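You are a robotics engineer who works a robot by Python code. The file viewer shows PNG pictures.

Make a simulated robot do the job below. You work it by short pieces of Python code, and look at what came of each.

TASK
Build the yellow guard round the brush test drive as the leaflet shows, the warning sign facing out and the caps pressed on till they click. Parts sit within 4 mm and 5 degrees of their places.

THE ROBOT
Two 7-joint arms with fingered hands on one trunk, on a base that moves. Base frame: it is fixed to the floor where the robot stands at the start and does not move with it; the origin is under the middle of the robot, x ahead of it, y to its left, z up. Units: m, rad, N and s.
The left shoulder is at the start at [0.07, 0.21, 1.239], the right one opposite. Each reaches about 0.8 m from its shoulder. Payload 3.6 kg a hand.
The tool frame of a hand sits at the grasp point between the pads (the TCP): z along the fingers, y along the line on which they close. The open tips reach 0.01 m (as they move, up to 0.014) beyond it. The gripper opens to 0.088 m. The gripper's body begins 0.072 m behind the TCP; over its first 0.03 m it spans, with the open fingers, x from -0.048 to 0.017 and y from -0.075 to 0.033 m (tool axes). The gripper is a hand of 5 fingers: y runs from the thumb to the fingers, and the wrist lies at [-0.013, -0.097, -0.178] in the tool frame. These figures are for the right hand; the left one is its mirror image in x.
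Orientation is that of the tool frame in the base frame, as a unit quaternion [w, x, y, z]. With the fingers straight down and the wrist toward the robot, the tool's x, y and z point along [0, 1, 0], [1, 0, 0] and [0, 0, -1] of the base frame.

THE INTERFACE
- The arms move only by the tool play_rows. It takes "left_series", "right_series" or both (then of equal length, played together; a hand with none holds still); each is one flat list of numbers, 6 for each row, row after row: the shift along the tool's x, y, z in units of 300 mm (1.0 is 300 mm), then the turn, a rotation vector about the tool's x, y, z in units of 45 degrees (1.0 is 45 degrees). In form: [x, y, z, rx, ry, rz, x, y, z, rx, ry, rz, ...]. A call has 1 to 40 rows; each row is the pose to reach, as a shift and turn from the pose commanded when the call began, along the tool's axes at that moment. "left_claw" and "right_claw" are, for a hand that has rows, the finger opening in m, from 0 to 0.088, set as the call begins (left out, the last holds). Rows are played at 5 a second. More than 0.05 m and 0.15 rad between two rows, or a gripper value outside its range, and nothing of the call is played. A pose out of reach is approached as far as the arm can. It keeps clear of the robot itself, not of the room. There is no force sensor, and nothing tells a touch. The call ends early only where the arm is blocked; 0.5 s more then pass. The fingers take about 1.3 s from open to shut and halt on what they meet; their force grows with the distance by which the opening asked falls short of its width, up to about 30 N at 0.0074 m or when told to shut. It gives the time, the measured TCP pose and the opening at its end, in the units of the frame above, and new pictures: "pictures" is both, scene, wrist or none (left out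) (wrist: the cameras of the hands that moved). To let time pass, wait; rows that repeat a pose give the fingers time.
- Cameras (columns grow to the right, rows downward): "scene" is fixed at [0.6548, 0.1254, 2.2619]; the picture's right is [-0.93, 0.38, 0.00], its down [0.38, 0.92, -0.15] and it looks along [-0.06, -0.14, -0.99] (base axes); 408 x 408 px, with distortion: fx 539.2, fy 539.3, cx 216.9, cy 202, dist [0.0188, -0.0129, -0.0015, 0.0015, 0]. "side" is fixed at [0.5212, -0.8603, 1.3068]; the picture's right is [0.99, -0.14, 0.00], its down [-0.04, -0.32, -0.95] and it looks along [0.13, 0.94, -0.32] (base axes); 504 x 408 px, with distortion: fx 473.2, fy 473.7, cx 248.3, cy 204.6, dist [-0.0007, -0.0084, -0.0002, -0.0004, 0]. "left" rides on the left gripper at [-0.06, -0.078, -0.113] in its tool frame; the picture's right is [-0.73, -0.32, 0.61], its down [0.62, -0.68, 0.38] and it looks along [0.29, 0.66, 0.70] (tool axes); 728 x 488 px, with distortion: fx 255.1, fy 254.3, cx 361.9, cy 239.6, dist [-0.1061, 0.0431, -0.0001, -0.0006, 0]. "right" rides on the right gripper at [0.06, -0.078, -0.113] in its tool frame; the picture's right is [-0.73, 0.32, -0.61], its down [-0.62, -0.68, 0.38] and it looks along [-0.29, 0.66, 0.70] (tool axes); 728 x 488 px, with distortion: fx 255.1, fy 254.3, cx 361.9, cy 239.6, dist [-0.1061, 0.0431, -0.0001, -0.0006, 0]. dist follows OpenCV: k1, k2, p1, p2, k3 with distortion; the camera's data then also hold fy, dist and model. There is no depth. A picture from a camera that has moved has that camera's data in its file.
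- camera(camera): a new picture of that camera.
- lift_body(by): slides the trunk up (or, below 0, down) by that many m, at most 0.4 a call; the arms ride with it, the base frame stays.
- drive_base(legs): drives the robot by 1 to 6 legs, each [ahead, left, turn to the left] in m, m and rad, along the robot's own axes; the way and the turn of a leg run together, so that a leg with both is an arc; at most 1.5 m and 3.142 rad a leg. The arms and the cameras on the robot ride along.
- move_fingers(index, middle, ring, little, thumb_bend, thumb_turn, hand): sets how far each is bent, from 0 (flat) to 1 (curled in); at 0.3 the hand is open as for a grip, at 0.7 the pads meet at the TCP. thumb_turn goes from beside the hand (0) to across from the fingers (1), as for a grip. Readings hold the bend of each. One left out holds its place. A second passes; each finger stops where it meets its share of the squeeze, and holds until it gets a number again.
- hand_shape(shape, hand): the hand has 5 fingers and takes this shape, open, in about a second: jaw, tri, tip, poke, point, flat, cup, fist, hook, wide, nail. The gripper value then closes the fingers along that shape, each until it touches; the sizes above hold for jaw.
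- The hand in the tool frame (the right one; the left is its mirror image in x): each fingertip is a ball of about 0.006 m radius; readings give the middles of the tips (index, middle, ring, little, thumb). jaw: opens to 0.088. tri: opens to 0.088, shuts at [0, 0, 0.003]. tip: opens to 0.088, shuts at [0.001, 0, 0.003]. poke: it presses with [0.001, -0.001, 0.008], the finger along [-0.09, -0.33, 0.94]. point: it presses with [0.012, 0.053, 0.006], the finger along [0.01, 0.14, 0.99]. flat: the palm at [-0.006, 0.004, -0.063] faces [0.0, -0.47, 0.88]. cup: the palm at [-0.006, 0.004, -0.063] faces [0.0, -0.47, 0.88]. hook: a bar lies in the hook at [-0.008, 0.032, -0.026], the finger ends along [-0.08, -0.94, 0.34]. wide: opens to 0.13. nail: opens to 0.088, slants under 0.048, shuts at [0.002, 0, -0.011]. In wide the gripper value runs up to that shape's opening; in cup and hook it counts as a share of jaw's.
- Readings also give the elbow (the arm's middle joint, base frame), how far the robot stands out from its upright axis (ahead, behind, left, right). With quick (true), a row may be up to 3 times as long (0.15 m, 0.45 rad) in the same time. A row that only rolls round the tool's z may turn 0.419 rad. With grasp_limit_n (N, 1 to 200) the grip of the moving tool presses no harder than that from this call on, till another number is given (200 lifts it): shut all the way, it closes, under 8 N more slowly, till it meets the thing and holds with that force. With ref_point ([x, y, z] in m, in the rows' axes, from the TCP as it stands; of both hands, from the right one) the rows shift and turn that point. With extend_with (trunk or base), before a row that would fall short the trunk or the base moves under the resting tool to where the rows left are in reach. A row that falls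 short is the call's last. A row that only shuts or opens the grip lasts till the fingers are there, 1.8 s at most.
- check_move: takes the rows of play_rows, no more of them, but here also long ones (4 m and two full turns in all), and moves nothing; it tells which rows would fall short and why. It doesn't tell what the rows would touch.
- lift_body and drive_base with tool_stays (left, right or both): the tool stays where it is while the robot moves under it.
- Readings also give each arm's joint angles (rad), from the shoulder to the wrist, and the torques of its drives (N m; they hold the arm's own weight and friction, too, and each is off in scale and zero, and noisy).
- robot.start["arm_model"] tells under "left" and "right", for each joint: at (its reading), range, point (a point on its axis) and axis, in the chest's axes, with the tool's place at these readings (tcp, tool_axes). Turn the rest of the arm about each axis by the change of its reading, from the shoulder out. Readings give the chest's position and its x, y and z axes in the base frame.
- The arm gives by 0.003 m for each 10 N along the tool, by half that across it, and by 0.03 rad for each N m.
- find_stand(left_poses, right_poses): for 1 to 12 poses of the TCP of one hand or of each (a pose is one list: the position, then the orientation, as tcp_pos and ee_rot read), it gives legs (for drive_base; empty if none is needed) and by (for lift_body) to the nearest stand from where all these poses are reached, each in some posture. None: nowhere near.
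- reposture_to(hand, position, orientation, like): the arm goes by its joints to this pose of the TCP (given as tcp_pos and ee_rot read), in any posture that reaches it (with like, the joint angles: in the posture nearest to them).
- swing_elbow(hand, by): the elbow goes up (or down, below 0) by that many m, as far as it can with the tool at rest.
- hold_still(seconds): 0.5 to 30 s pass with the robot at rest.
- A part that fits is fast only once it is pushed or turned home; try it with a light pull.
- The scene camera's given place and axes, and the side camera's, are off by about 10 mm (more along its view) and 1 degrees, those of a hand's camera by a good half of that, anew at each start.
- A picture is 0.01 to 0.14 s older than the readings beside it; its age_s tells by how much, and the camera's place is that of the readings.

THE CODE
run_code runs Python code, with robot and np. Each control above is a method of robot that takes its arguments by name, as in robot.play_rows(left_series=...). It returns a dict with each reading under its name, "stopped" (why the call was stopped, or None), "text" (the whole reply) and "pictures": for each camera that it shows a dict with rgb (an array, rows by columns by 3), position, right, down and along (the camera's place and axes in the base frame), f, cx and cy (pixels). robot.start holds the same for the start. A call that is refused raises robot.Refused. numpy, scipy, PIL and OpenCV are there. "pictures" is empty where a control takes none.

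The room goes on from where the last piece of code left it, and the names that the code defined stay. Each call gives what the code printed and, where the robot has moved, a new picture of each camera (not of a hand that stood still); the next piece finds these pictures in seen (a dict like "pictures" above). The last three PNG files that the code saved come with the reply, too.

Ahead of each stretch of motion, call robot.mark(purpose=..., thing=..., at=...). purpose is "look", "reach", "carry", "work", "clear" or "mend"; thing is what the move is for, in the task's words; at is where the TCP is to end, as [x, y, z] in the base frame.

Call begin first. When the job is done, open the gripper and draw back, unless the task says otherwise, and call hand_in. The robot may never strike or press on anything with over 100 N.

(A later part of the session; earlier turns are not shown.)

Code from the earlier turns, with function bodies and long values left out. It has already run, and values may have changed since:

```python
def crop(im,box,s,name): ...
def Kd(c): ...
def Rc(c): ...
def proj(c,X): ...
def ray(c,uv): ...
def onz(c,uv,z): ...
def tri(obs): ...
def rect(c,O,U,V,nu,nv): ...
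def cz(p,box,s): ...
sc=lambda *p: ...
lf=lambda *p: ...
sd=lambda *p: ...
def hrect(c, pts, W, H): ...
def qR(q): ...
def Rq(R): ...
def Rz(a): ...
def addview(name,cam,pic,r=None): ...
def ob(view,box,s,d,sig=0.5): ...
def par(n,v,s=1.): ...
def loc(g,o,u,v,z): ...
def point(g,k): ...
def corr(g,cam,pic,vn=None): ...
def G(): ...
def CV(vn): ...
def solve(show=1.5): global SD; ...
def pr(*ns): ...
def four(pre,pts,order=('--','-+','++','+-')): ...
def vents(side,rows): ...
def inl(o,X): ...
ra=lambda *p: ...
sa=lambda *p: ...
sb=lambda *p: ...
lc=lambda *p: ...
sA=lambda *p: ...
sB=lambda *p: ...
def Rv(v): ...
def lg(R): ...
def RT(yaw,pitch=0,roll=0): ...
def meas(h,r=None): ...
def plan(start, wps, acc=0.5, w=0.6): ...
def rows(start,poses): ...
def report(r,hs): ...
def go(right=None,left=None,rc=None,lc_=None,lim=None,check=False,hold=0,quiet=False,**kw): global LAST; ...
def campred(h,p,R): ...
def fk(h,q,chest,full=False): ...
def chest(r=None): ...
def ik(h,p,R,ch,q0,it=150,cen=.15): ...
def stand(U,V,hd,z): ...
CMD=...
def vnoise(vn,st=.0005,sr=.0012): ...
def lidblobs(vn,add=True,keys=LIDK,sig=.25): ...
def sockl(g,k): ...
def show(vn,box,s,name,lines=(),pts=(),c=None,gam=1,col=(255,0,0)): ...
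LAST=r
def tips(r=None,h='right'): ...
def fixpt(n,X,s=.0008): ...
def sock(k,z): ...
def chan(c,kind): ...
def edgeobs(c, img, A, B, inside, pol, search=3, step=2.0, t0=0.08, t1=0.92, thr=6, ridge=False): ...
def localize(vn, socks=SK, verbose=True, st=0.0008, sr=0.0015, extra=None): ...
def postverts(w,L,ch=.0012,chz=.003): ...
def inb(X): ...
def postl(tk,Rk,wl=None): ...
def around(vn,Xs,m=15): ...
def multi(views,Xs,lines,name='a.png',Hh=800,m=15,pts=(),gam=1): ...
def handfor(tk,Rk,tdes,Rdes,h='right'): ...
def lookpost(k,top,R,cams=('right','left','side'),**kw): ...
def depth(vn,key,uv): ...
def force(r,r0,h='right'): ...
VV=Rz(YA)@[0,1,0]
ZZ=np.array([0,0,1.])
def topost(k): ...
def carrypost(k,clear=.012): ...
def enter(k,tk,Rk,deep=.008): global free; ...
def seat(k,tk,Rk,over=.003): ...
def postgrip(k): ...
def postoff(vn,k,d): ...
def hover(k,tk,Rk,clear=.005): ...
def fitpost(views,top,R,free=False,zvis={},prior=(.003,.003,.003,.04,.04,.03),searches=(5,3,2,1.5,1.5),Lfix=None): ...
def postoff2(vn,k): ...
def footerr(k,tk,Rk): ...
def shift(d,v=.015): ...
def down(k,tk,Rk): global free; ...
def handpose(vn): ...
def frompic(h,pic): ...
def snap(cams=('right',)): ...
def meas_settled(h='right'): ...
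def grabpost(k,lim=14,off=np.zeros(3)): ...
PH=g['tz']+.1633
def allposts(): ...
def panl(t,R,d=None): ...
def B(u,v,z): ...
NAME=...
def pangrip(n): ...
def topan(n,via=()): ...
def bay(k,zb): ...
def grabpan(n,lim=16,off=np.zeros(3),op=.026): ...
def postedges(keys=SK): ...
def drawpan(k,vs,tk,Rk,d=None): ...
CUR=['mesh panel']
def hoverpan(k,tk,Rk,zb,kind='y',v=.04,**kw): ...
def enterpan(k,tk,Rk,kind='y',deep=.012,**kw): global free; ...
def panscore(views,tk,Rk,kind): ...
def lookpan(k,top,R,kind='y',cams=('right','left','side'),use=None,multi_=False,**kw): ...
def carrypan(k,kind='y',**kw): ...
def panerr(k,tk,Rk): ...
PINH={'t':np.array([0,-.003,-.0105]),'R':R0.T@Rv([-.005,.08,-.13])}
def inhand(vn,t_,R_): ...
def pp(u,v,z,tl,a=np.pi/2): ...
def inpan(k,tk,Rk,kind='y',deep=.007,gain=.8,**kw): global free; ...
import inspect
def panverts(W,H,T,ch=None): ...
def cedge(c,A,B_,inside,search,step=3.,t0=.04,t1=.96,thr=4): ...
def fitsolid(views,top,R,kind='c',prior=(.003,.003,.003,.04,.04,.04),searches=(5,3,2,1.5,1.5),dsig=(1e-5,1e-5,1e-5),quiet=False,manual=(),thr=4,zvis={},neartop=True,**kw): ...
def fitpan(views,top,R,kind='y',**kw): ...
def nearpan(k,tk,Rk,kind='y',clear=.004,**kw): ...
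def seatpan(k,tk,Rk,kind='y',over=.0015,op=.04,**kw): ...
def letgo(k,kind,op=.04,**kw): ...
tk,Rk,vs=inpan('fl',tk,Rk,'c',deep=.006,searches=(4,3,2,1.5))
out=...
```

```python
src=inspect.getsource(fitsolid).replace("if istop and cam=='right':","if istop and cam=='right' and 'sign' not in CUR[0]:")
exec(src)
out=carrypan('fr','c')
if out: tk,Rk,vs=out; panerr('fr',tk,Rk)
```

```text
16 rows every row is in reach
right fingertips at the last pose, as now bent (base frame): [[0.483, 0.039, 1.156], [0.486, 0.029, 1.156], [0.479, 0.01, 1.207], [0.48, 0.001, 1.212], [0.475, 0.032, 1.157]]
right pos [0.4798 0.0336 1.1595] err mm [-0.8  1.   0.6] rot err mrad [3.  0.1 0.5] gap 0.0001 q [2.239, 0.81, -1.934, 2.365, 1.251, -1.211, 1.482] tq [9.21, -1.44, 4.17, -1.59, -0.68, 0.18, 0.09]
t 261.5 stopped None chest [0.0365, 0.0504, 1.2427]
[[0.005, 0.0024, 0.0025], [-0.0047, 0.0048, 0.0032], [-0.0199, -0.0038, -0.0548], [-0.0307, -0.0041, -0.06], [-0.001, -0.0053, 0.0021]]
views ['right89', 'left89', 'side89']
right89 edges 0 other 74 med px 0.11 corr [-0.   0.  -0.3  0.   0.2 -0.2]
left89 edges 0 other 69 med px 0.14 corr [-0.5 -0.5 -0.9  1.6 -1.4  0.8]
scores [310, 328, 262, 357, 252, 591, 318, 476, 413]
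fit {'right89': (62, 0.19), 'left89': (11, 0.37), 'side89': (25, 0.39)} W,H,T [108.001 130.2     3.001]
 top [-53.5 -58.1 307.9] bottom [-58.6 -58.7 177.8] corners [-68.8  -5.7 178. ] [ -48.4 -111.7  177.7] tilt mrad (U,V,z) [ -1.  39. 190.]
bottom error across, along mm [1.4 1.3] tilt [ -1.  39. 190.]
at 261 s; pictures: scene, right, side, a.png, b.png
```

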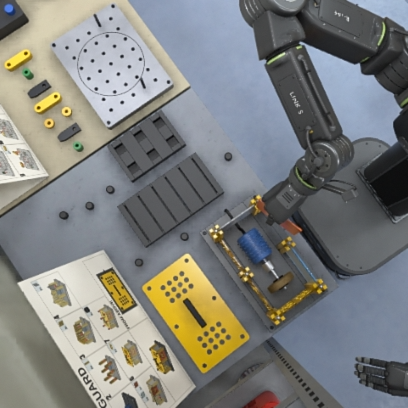

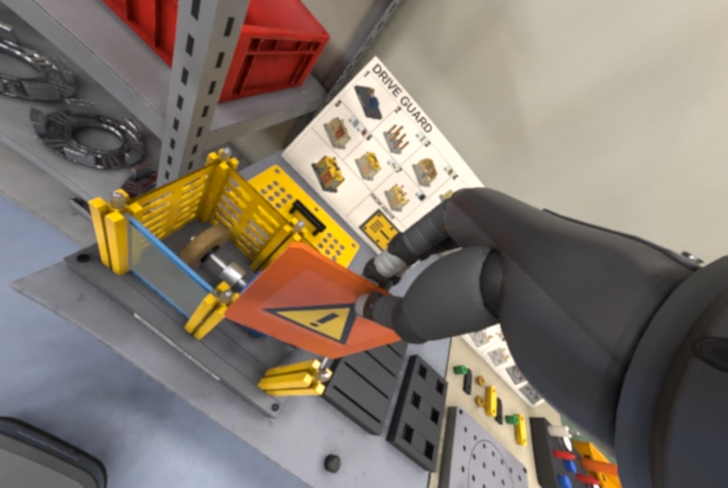

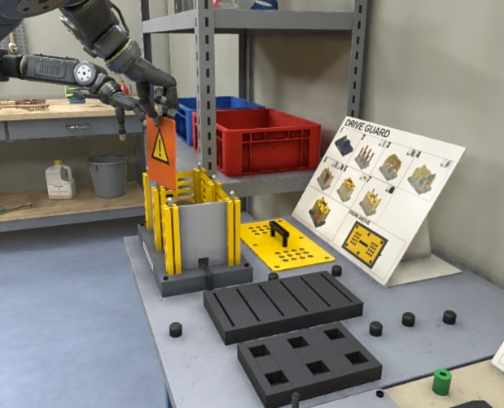

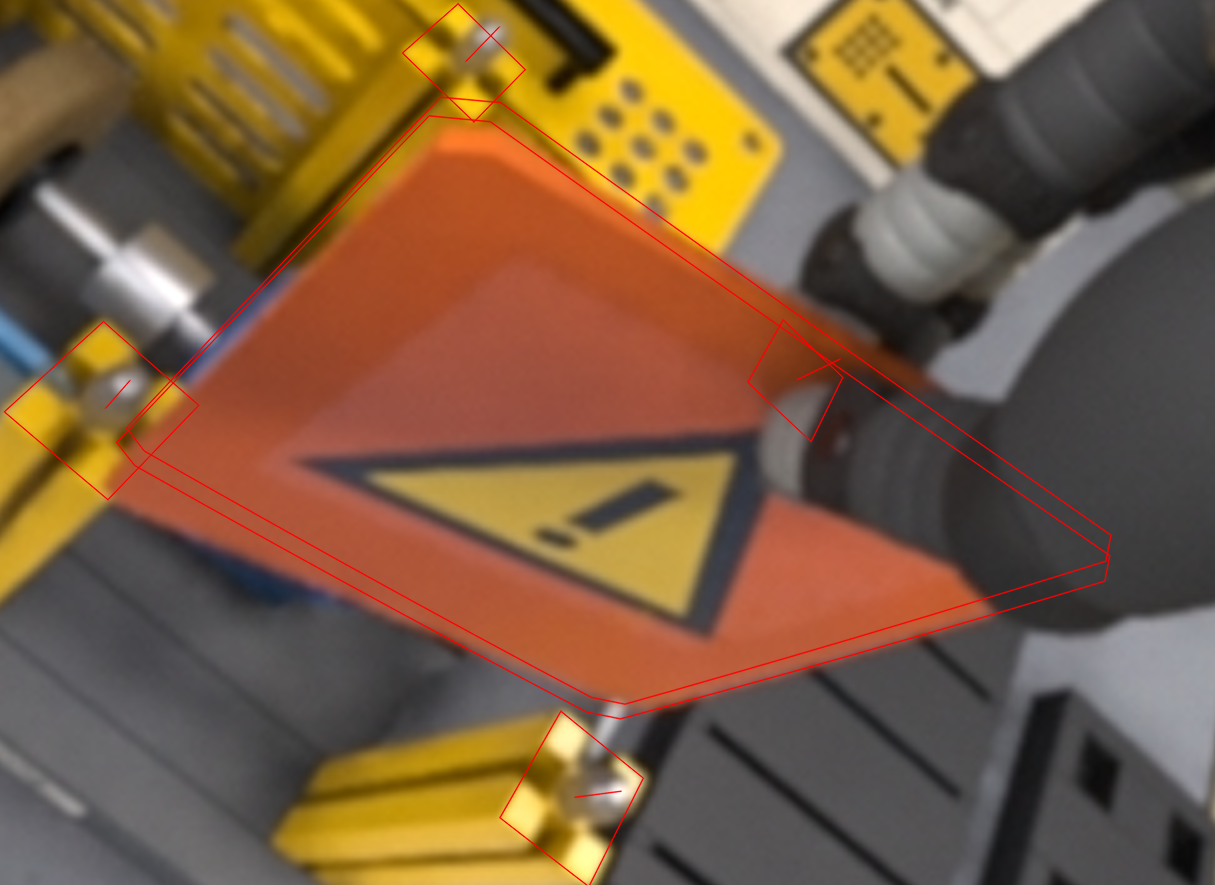

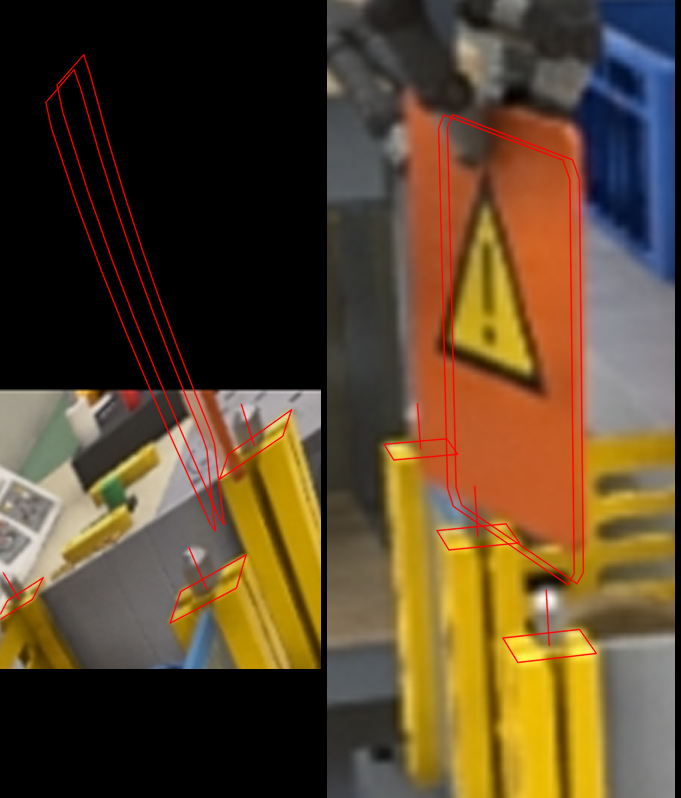

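```python
def widefit(vv,top,R,kind='c',yaws=(-.3,-.15,0,.15,.3,.45),pits=(-.11,0,.11)):
    best=[]
    for a in pits:
        for b in yaws:
            try: t_,R_,d=fitpan(vv,top,R@Rv([0,0,b])@Rv([0,a,0]),kind,quiet=True,searches=(9,6,4,2)); best.append((panscore(vv,t_,R_,kind),t_,R_))
            except Exception as ex: pass
    print('scores',[int(b[0]) for b in best]); _,top,R=max(best,key=lambda b:b[0])
    return fitpan(vv,top,R,kind,searches=(3,2,1.5))
p,R=meas('right')
tk,Rk,d=widefit(vs,p+R@PINH['t'],R@PINH['R'],yaws=(.2,.33,.45)); drawpan('fr',vs,tk,Rk); panerr('fr',tk,Rk)
```

```text
scores [339, 456, 343, 905, 847, 905, 324, 854, 469]
fit {'right89': (94, 0.17), 'left89': (14, 0.28), 'side89': (39, 0.18)} W,H,T [108.0009 130.2001   3.001 ]
 top [-58.6 -59.1 317.6] bottom [-62.9 -60.8 187.5] corners [-78.5  -9.1 187.3] [ -47.2 -112.5  187.7] tilt mrad (U,V,z) [ -8.  35. 294.]
bottom error across, along mm [-2.9 -0.8] tilt [ -8.  35. 294.]
at 261 s; pictures: a.png, b.png
```

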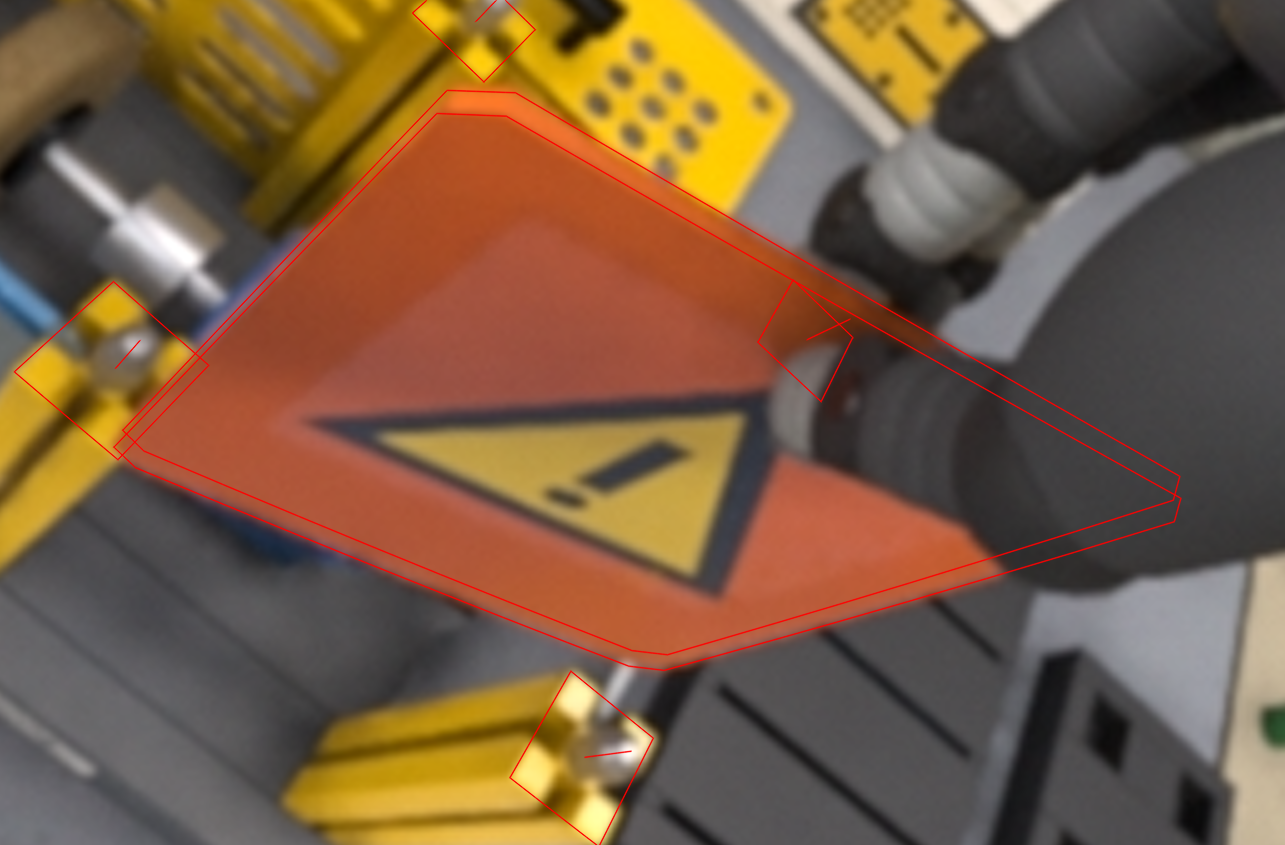

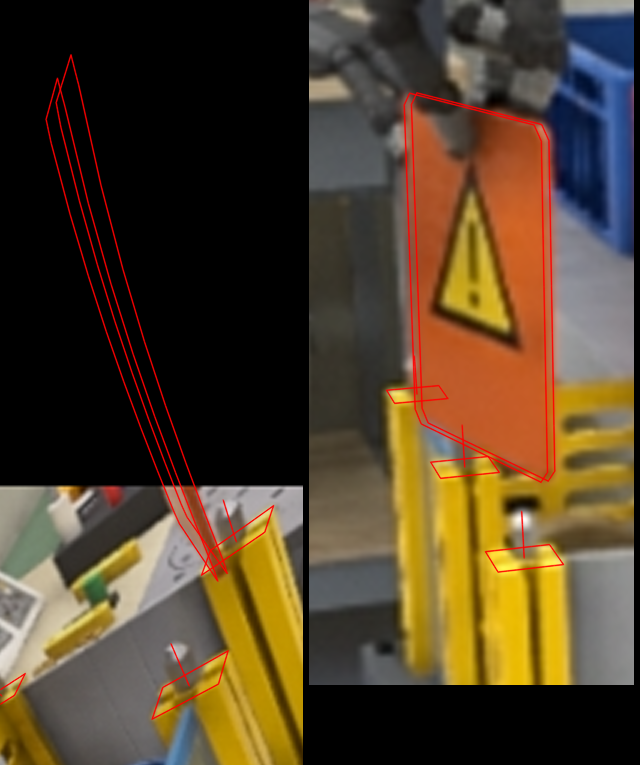

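```python
top,Rp=bay('fr',PH+.021); pn,Rn=handfor(tk,Rk,top,Rp)
r=go(right=[(pn,Rn,.04),(pn-ZZ*.155,Rn,.1)],check=True)
for dz in(0,.08,.155): print(ik('right',pn-ZZ*dz,Rn,chest(),LAST['right_joint angles'])[:3])
if 'every row is in reach' in r['text']:
    tk,Rk,vs=hoverpan('fr',tk,Rk,PH+.021,'c',searches=(7,5,3,2,1.5),multi_=True); panerr('fr',tk,Rk)
```

```text
12 rows every row is in reach
right fingertips at the last pose, as now bent (base frame): [[0.483, 0.036, 0.998], [0.485, 0.026, 0.999], [0.471, 0.009, 1.055], [0.471, -0.001, 1.06], [0.474, 0.03, 0.998]]
(array([ 2.4716,  0.5907, -2.1795,  2.3672,  1.2836, -1.2021,  1.9049]), np.float64(3.9821760346947e-05), np.float64(0.1460562456695893))
(array([ 2.2724,  0.5196, -2.2845,  2.409 ,  0.9865, -1.2169,  2.1349]), np.float64(5.174856163800361e-05), np.float64(0.10425401527084288))
(array([ 2.0283,  0.4717, -2.3497,  2.3689,  0.7261, -1.285 ,  2.2691]), np.float64(5.7938437140033935e-05), np.float64(0.12876174804842888))
right pos [0.4805 0.0309 1.1555] err mm [ 0.8  0.1 -0.4] rot err mrad [-2.4  2.3 -0.4] gap 0.0001 q [2.421, 0.623, -2.114, 2.374, 1.278, -1.264, 1.887] tq [9.87, -1.49, 3.64, -2.4, -0.51, -0.16, 0.14]
t 262.6 stopped None chest [0.0358, 0.0513, 1.2417]
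[[0.0092, 0.0035, 0.0027], [-0.0115, 0.0026, 0.0026]] [0.001, -0.0066, 0.0018]
views ['right90', 'left90', 'side90']
right90 edges 0 other 74 med px 0.09 corr [ 0.1  0.7 -1.  -0.3 -0.7 -0.6]
left90 edges 0 other 71 med px 0.13 corr [-0.6 -0.5 -0.9  1.6 -1.5  0.6]
scores [352, 368, 361, 977, 977, 367, 370, 406, 367]
fit {'right90': (101, 0.2), 'left90': (32, 0.19), 'side90': (38, 0.4)} W,H,T [108.0009 130.1999   3.0015]
 top [-60.7 -59.8 314.7] bottom [-60.  -59.9 184.5] corners [-51.5  -6.6 184.5] [ -68.5 -113.2  184.5] tilt mrad (U,V,z) [  -0.   -5. -159.]
bottom error across, along mm [0.  0.1] tilt [  -0.   -5. -159.]
at 263 s; pictures: scene, right, side, a.png, b.png
```

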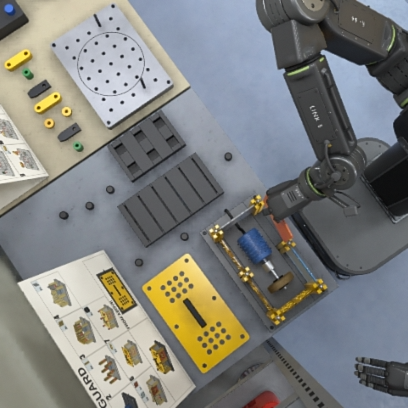

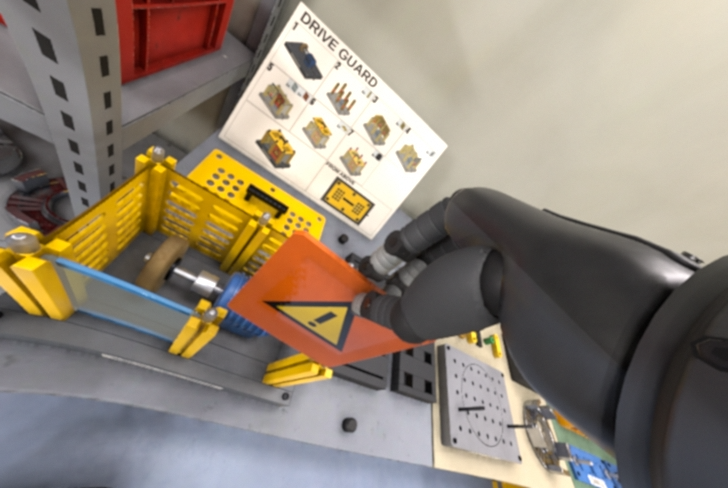

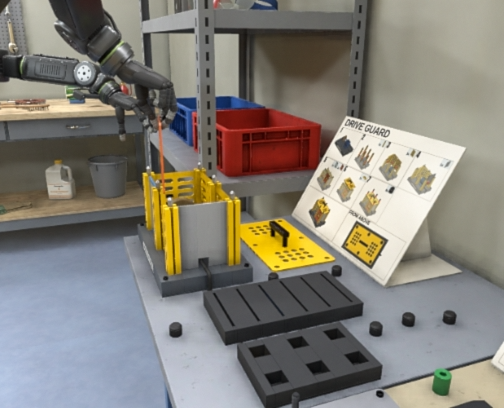

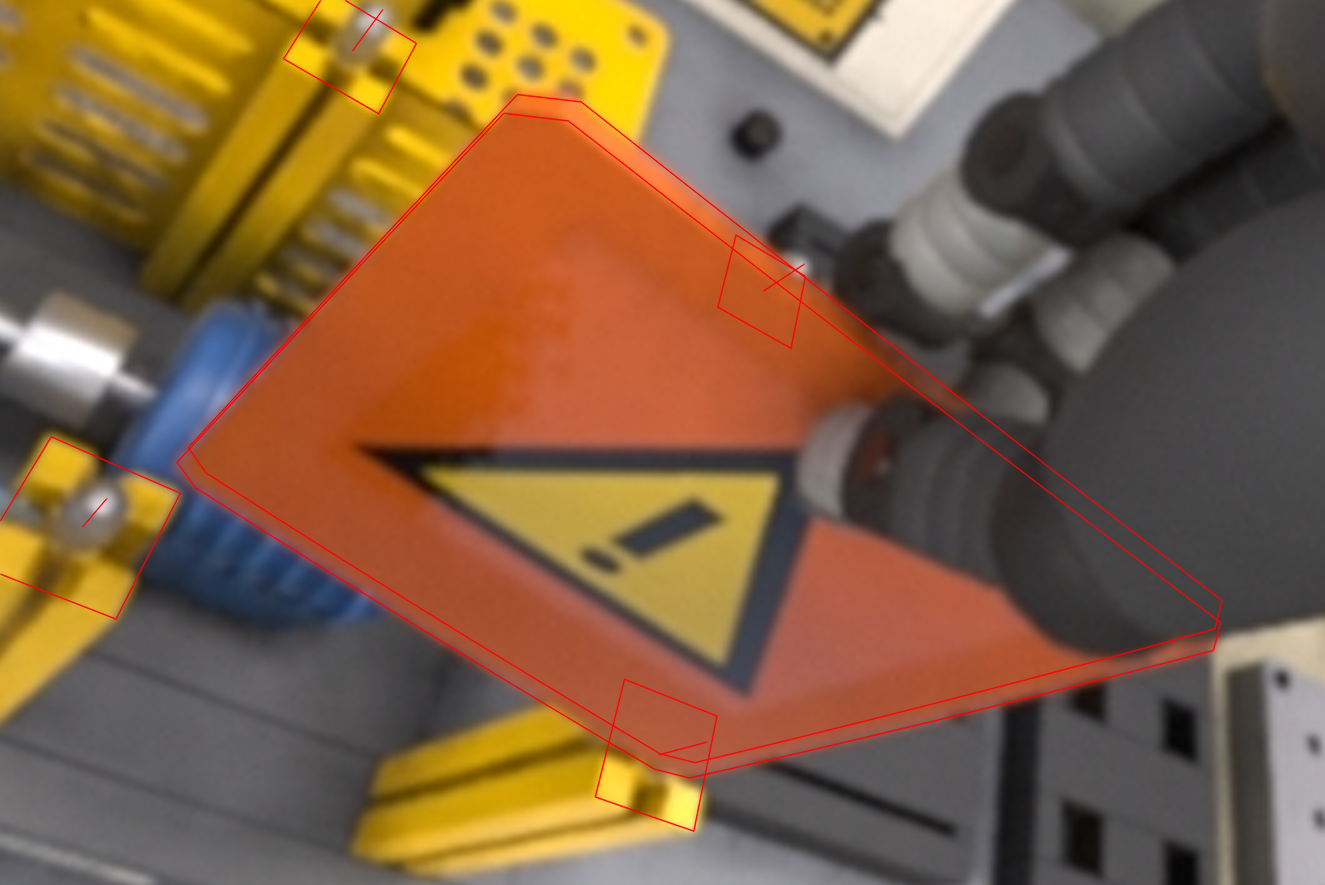

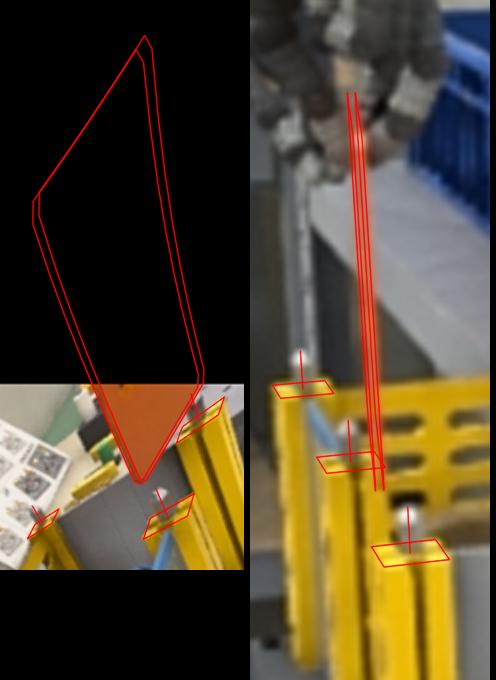

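```python
tk,Rk,vs=hoverpan('fr',tk,Rk,PH+.020,'c',searches=(7,5,3,2,1.5),multi_=True); panerr('fr',tk,Rk)
```

```text
right pos [0.4806 0.0311 1.1537] err mm [ 0.2 -0.2 -0.9] rot err mrad [-2.8  4.1  1.4] gap 0.0001 q [2.407, 0.703, -2.119, 2.386, 1.237, -1.166, 1.716] tq [8.98, -1.53, 4.18, -2.44, -0.51, 0.06, 0.11]
t 263.6 stopped None chest [0.0359, 0.0512, 1.2417]
[[0.0066, 0.0024, 0.0043], [-0.0084, 0.0043, 0.003]] [-0.0003, -0.006, 0.0024]
views ['right91', 'left91', 'side91']
right91 edges 0 other 70 med px 0.10 corr [-0.5  0.3 -0.7  0.6 -0.8 -1.5]
left91 edges 0 other 68 med px 0.12 corr [-0.6 -0.4 -1.   1.6 -1.5  0.5]
scores [372, 571, 429, 656, 1011, 1010, 439, 517, 468]
fit {'right91': (103, 0.13), 'left91': (23, 0.28), 'side91': (45, 0.37)} W,H,T [108.001  130.2002   3.0007]
 top [-59.2 -60.  314. ] bottom [-60.3 -59.1 183.9] corners [-61.3  -5.1 184.2] [ -59.3 -113.1  183.5] tilt mrad (U,V,z) [ 7.  8. 19.]
bottom error across, along mm [-0.3  0.9] tilt [ 7.  8. 19.]
at 264 s; pictures: scene, right, side, a.png, b.png
```

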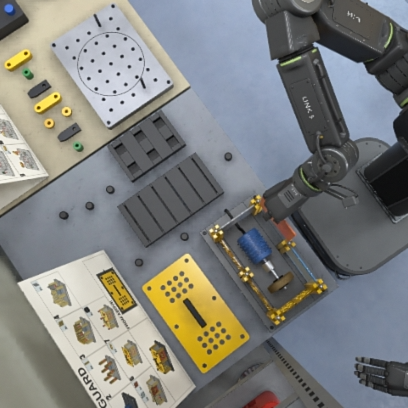

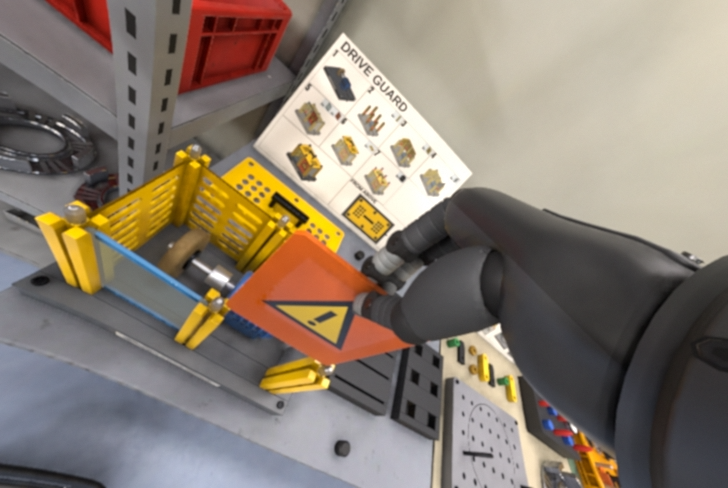

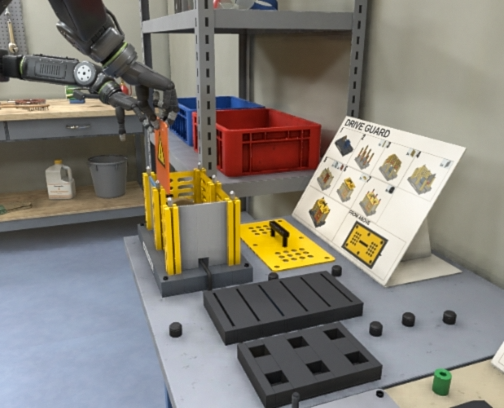

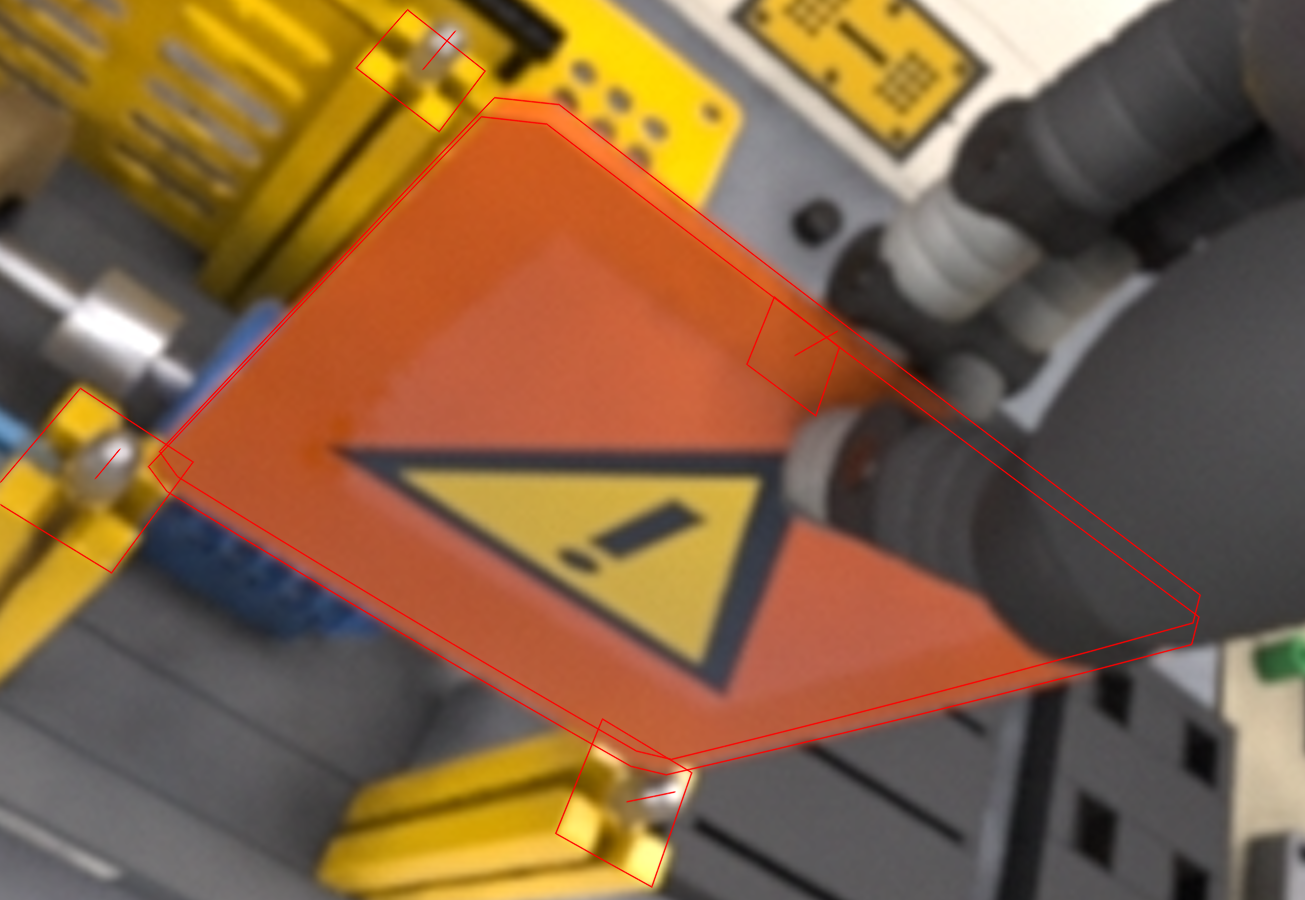

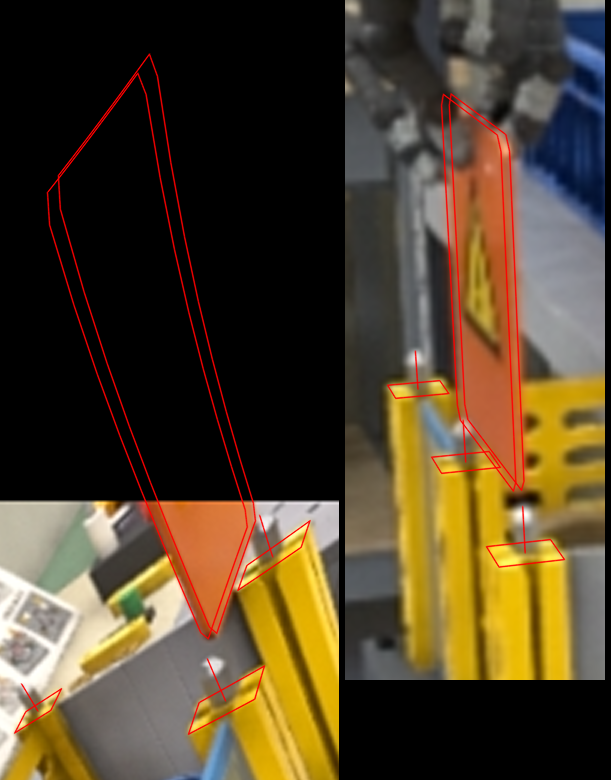

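```python
tk,Rk,vs=nearpan('fr',tk,Rk,'c',clear=.003,searches=(6,4,3,2,1.5)); print(LAST['right_fingertips'])
```

```text
right pos [0.4797 0.0307 1.1374] err mm [-0.1 -0.3  0.3] rot err mrad [-0.2  3.5  1.4] gap 0.0001 q [2.381, 0.674, -2.152, 2.409, 1.166, -1.175, 1.801] tq [8.99, -1.66, 4.1, -1.93, -0.65, -0.08, 0.15]
t 265.2 stopped None chest [0.0359, 0.0513, 1.2419]
views ['right92', 'left92', 'side92']
right92 edges 0 other 83 med px 0.11 corr [-0.7 -0.  -0.9  0.9 -1.  -1.2]
left92 edges 0 other 69 med px 0.13 corr [-0.6 -0.5 -0.9  1.5 -1.6  0.5]
fit {'right92': (99, 0.21), 'left92': (31, 0.12), 'side92': (42, 0.16)} W,H,T [108.0005 130.2002   3.001 ]
 top [-60.2 -60.9 297.5] bottom [-62.8 -59.1 167.4] corners [-67.6  -5.4 168.2] [ -58.  -112.9  166.6] tilt mrad (U,V,z) [14. 19. 89.]
bottom error across, along mm [-2.8  0.9] tilt [14. 19. 89.]
[[0.0069, 0.0014, 0.0026], [-0.0084, 0.0043, 0.003], [-0.0199, -0.0038, -0.0548], [-0.0307, -0.0041, -0.06], [-0.0015, -0.0069, 0.0019]]
at 265 s; pictures: scene, right, side, a.png, b.png, c.png
```

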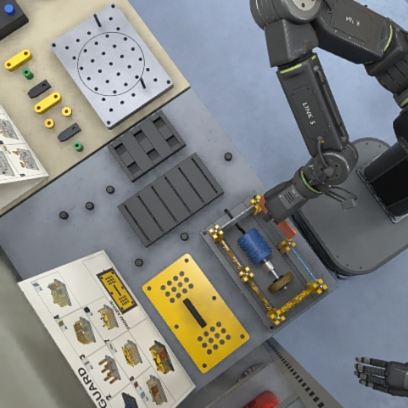

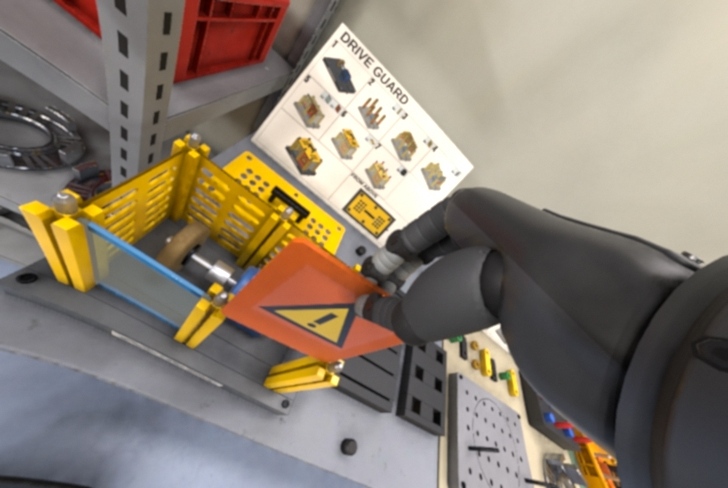

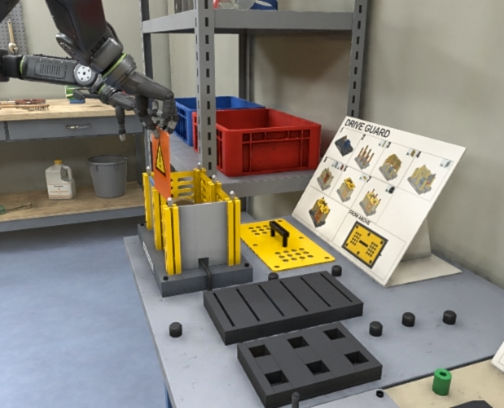

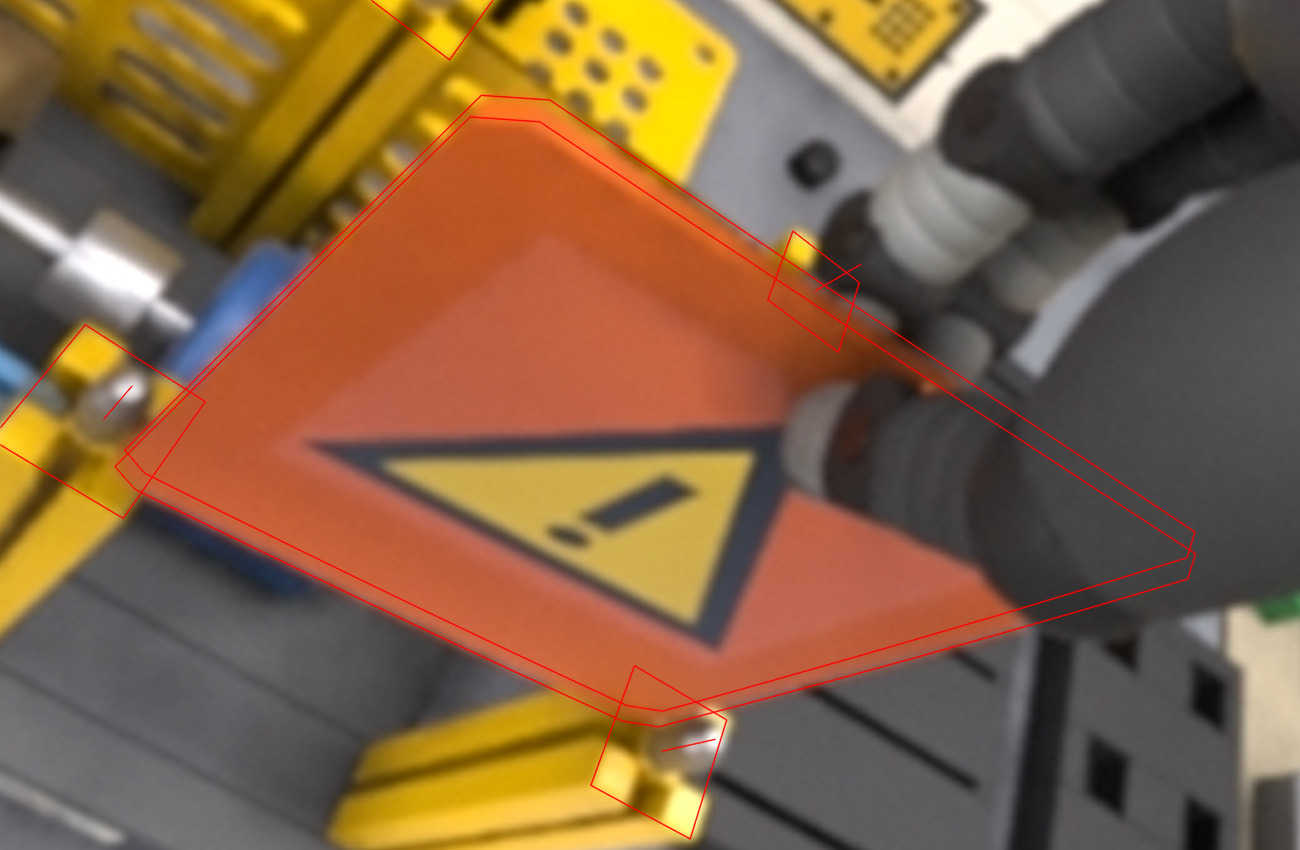

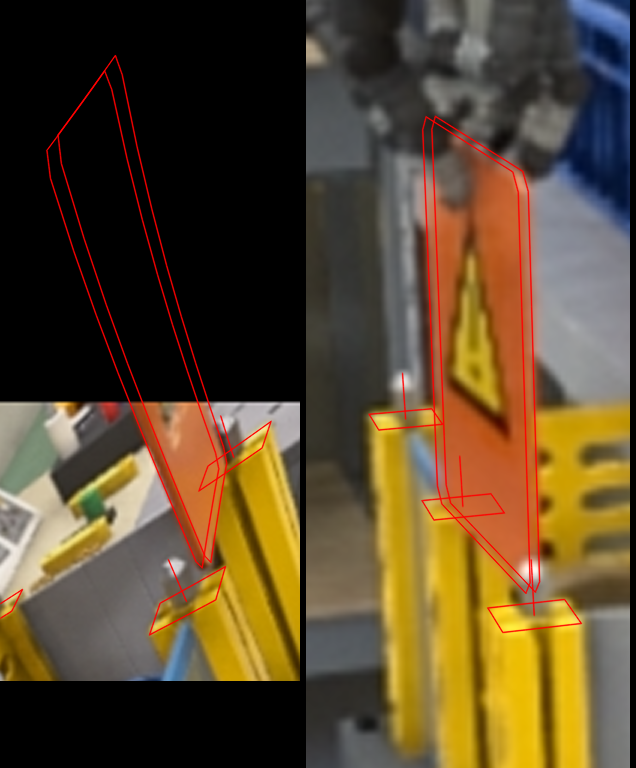

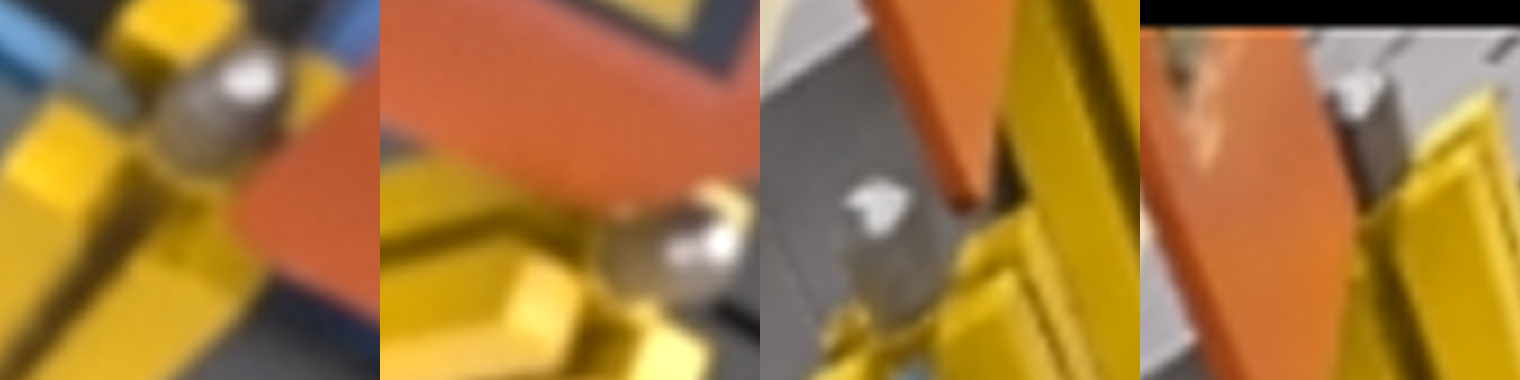

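```python
for i in range(4):
    v_=snap(('right',)); t_,R_,d=fitpan(v_,tk,Rk,'c',searches=(6,4,2,1.5),prior=(.001,.001,.0005,.02,.04,.1))
r=robot.camera(camera='right'); print([k for k in r.keys()]); print(r['text'][:1500])
```

```text
views ['right93']
fit {'right93': (97, 0.14)} W,H,T [108.0001 130.2      3.0003]
 top [-60.1 -61.8 298.2] bottom [-62.4 -59.9 168. ] corners [-67.3  -6.1 168.9] [ -57.4 -113.6  167.1] tilt mrad (U,V,z) [16. 17. 92.]
views ['right94']
fit {'right94': (96, 0.13)} W,H,T [108.0001 130.2      3.0003]
 top [-60.  -61.7 298.2] bottom [-62.3 -59.9 168. ] corners [-67.3  -6.2 168.9] [ -57.4 -113.7  167.2] tilt mrad (U,V,z) [15. 17. 92.]
views ['right95']
fit {'right95': (97, 0.13)} W,H,T [108.0001 130.2      3.0003]
 top [-60.1 -61.8 298.2] bottom [-62.3 -59.8 168. ] corners [-67.3  -6.1 168.9] [ -57.4 -113.6  167.1] tilt mrad (U,V,z) [16. 16. 92.]
views ['right96']
fit {'right96': (96, 0.14)} W,H,T [108.0002 130.2      3.0003]
 top [-60.1 -61.8 298.2] bottom [-62.4 -59.9 168.1] corners [-67.3  -6.1 169. ] [ -57.4 -113.6  167.2] tilt mrad (U,V,z) [16. 17. 92.]
['stopped', 'text', 'taken', 'pictures']
taken
at 265 s; pictures: none, as the robot has not moved
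```

```python
tk,Rk,vs=hoverpan('fr',tk,Rk,PH+.002,'c',v=.015,searches=(6,4,3,2,1.5)); panerr('fr',tk,Rk)
```

```text
right pos [0.4784 0.0314 1.1368] err mm [-1.7 -0.1  1.7] rot err mrad [-4.2  0.6  2.4] gap 0.0001 q [2.374, 0.614, -2.143, 2.41, 1.162, -1.257, 1.913] tq [9.38, -1.41, 3.89, -1.94, -0.55, -0.18, 0.13]
t 266.0 stopped None chest [0.0356, 0.0513, 1.2413]
[[0.0069, 0.0014, 0.0026], [-0.0084, 0.0043, 0.003]] [-0.0012, -0.0056, 0.0019]
views ['right97', 'left97', 'side97']
right97 edges 0 other 81 med px 0.07 corr [ 0.7  0.5 -0.5  0.2  0.8 -1.4]
left97 edges 0 other 67 med px 0.12 corr [-0.1  0.1 -0.6  0.6 -0.2  1. ]
fit {'right97': (99, 0.15), 'left97': (34, 0.11), 'side97': (37, 0.36)} W,H,T [108.0009 130.2001   3.0016]
 top [-60.4 -60.1 294.6] bottom [-60.  -58.7 164.4] corners [-60.4  -4.7 165. ] [ -59.6 -112.7  163.8] tilt mrad (U,V,z) [11. -3.  7.]
bottom error across, along mm [-0.   1.3] tilt [11. -3.  7.]
at 266 s; pictures: scene, right, side, a.png, b.png
```

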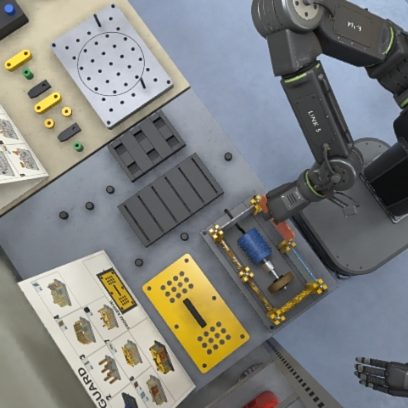

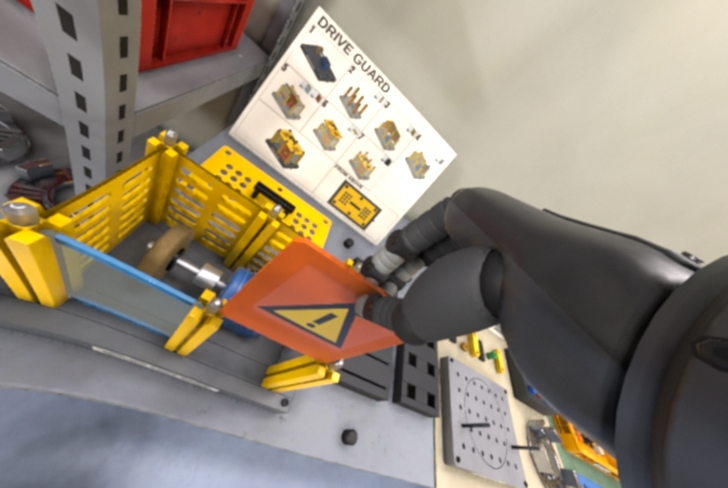

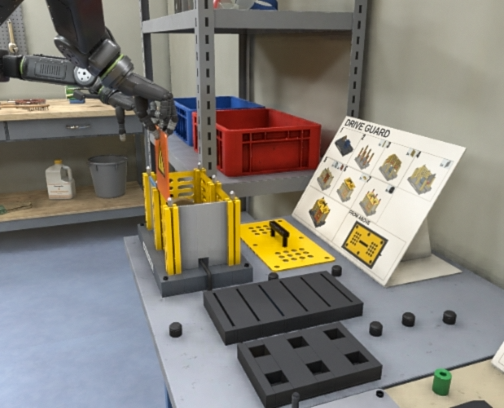

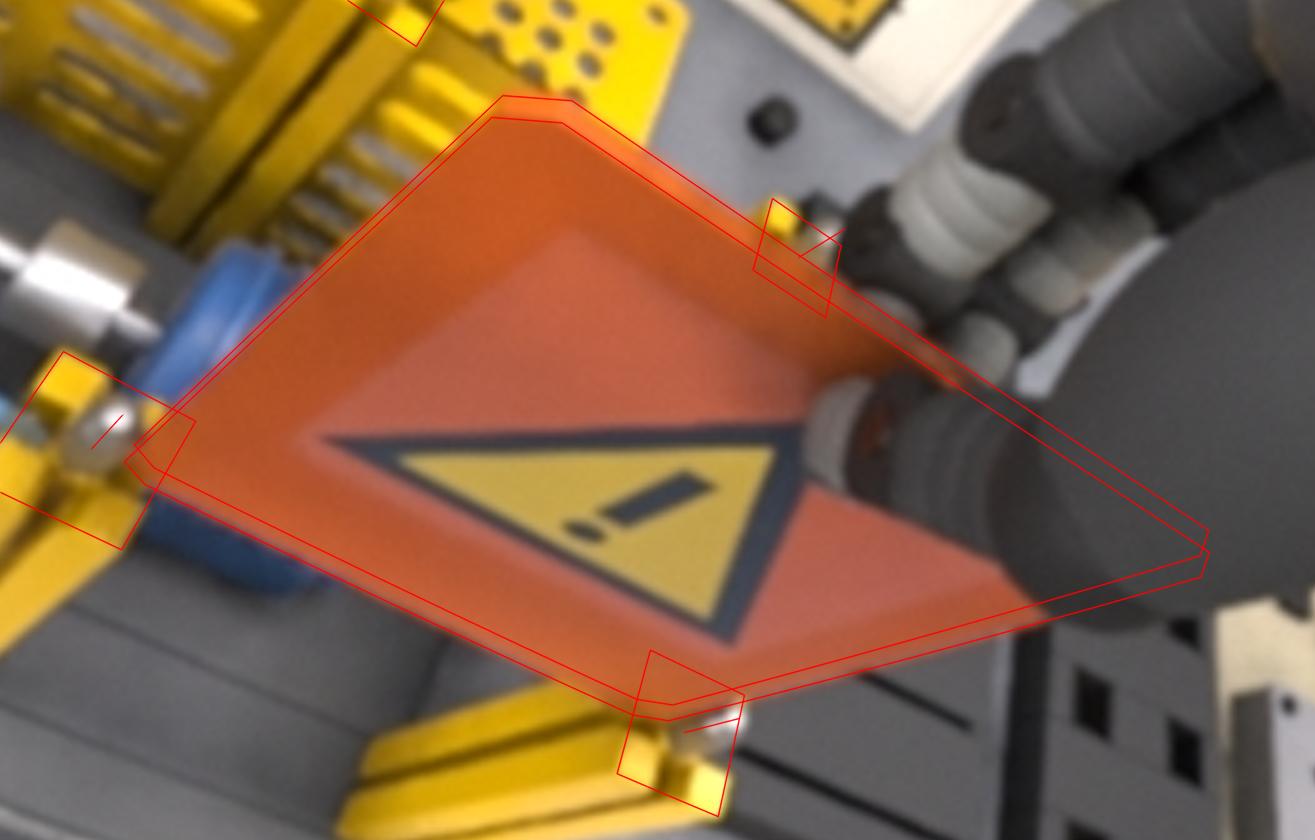

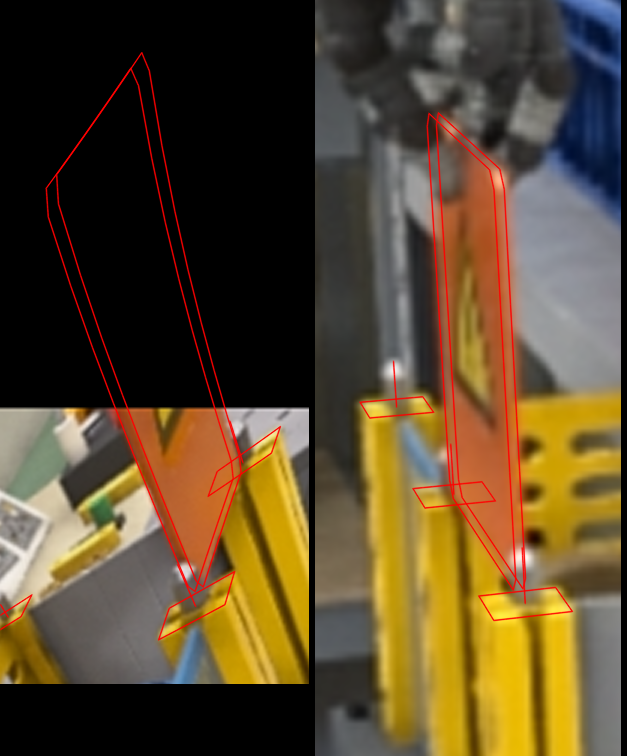

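```python
tk,Rk,vs=inpan('fr',tk,Rk,'c',deep=.006,searches=(5,3,2,1.5)); print(LAST['right_fingertips'])
```

```text
right pos [0.4799 0.0303 1.1279] err mm [-0.5 -0.2 -0.1] rot err mrad [-4.2  0.6  2.4] gap 0.0001 q [2.353, 0.613, -2.155, 2.416, 1.133, -1.258, 1.932] tq [9.26, -0.94, 3.71, -1.64, -0.66, -0.11, 0.09]
t 267.3 stopped None chest [0.0356, 0.0509, 1.2413]
force [ 0.2  0.2 -0.3]
views ['right98', 'left98', 'side98']
right98 edges 0 other 69 med px 0.06 corr [-0.1  0.5  0.  -0.8 -0.2 -0.5]
left98 edges 0 other 65 med px 0.14 corr [-0.2  0.1 -0.7  0.6 -0.2  0.8]
fit {'right98': (100, 0.3), 'left98': (30, 0.25), 'side98': (37, 0.32)} W,H,T [108.0004 130.2004   3.0016]
 top [-59.3 -61.7 288.2] bottom [-60.7 -60.9 158. ] corners [-59.8  -6.9 158.4] [ -61.6 -114.9  157.7] tilt mrad (U,V,z) [  6.  11. -17.]
bottom error across, along mm [-0.7 -0.9] tilt [  6.  11. -17.]
[[0.0061, 0.003, 0.0034], [-0.0084, 0.0043, 0.003], [-0.0199, -0.0038, -0.0548], [-0.0307, -0.0041, -0.06], [-0.0012, -0.0056, 0.0019]]
at 267 s; pictures: scene, right, side, a.png, b.png
```

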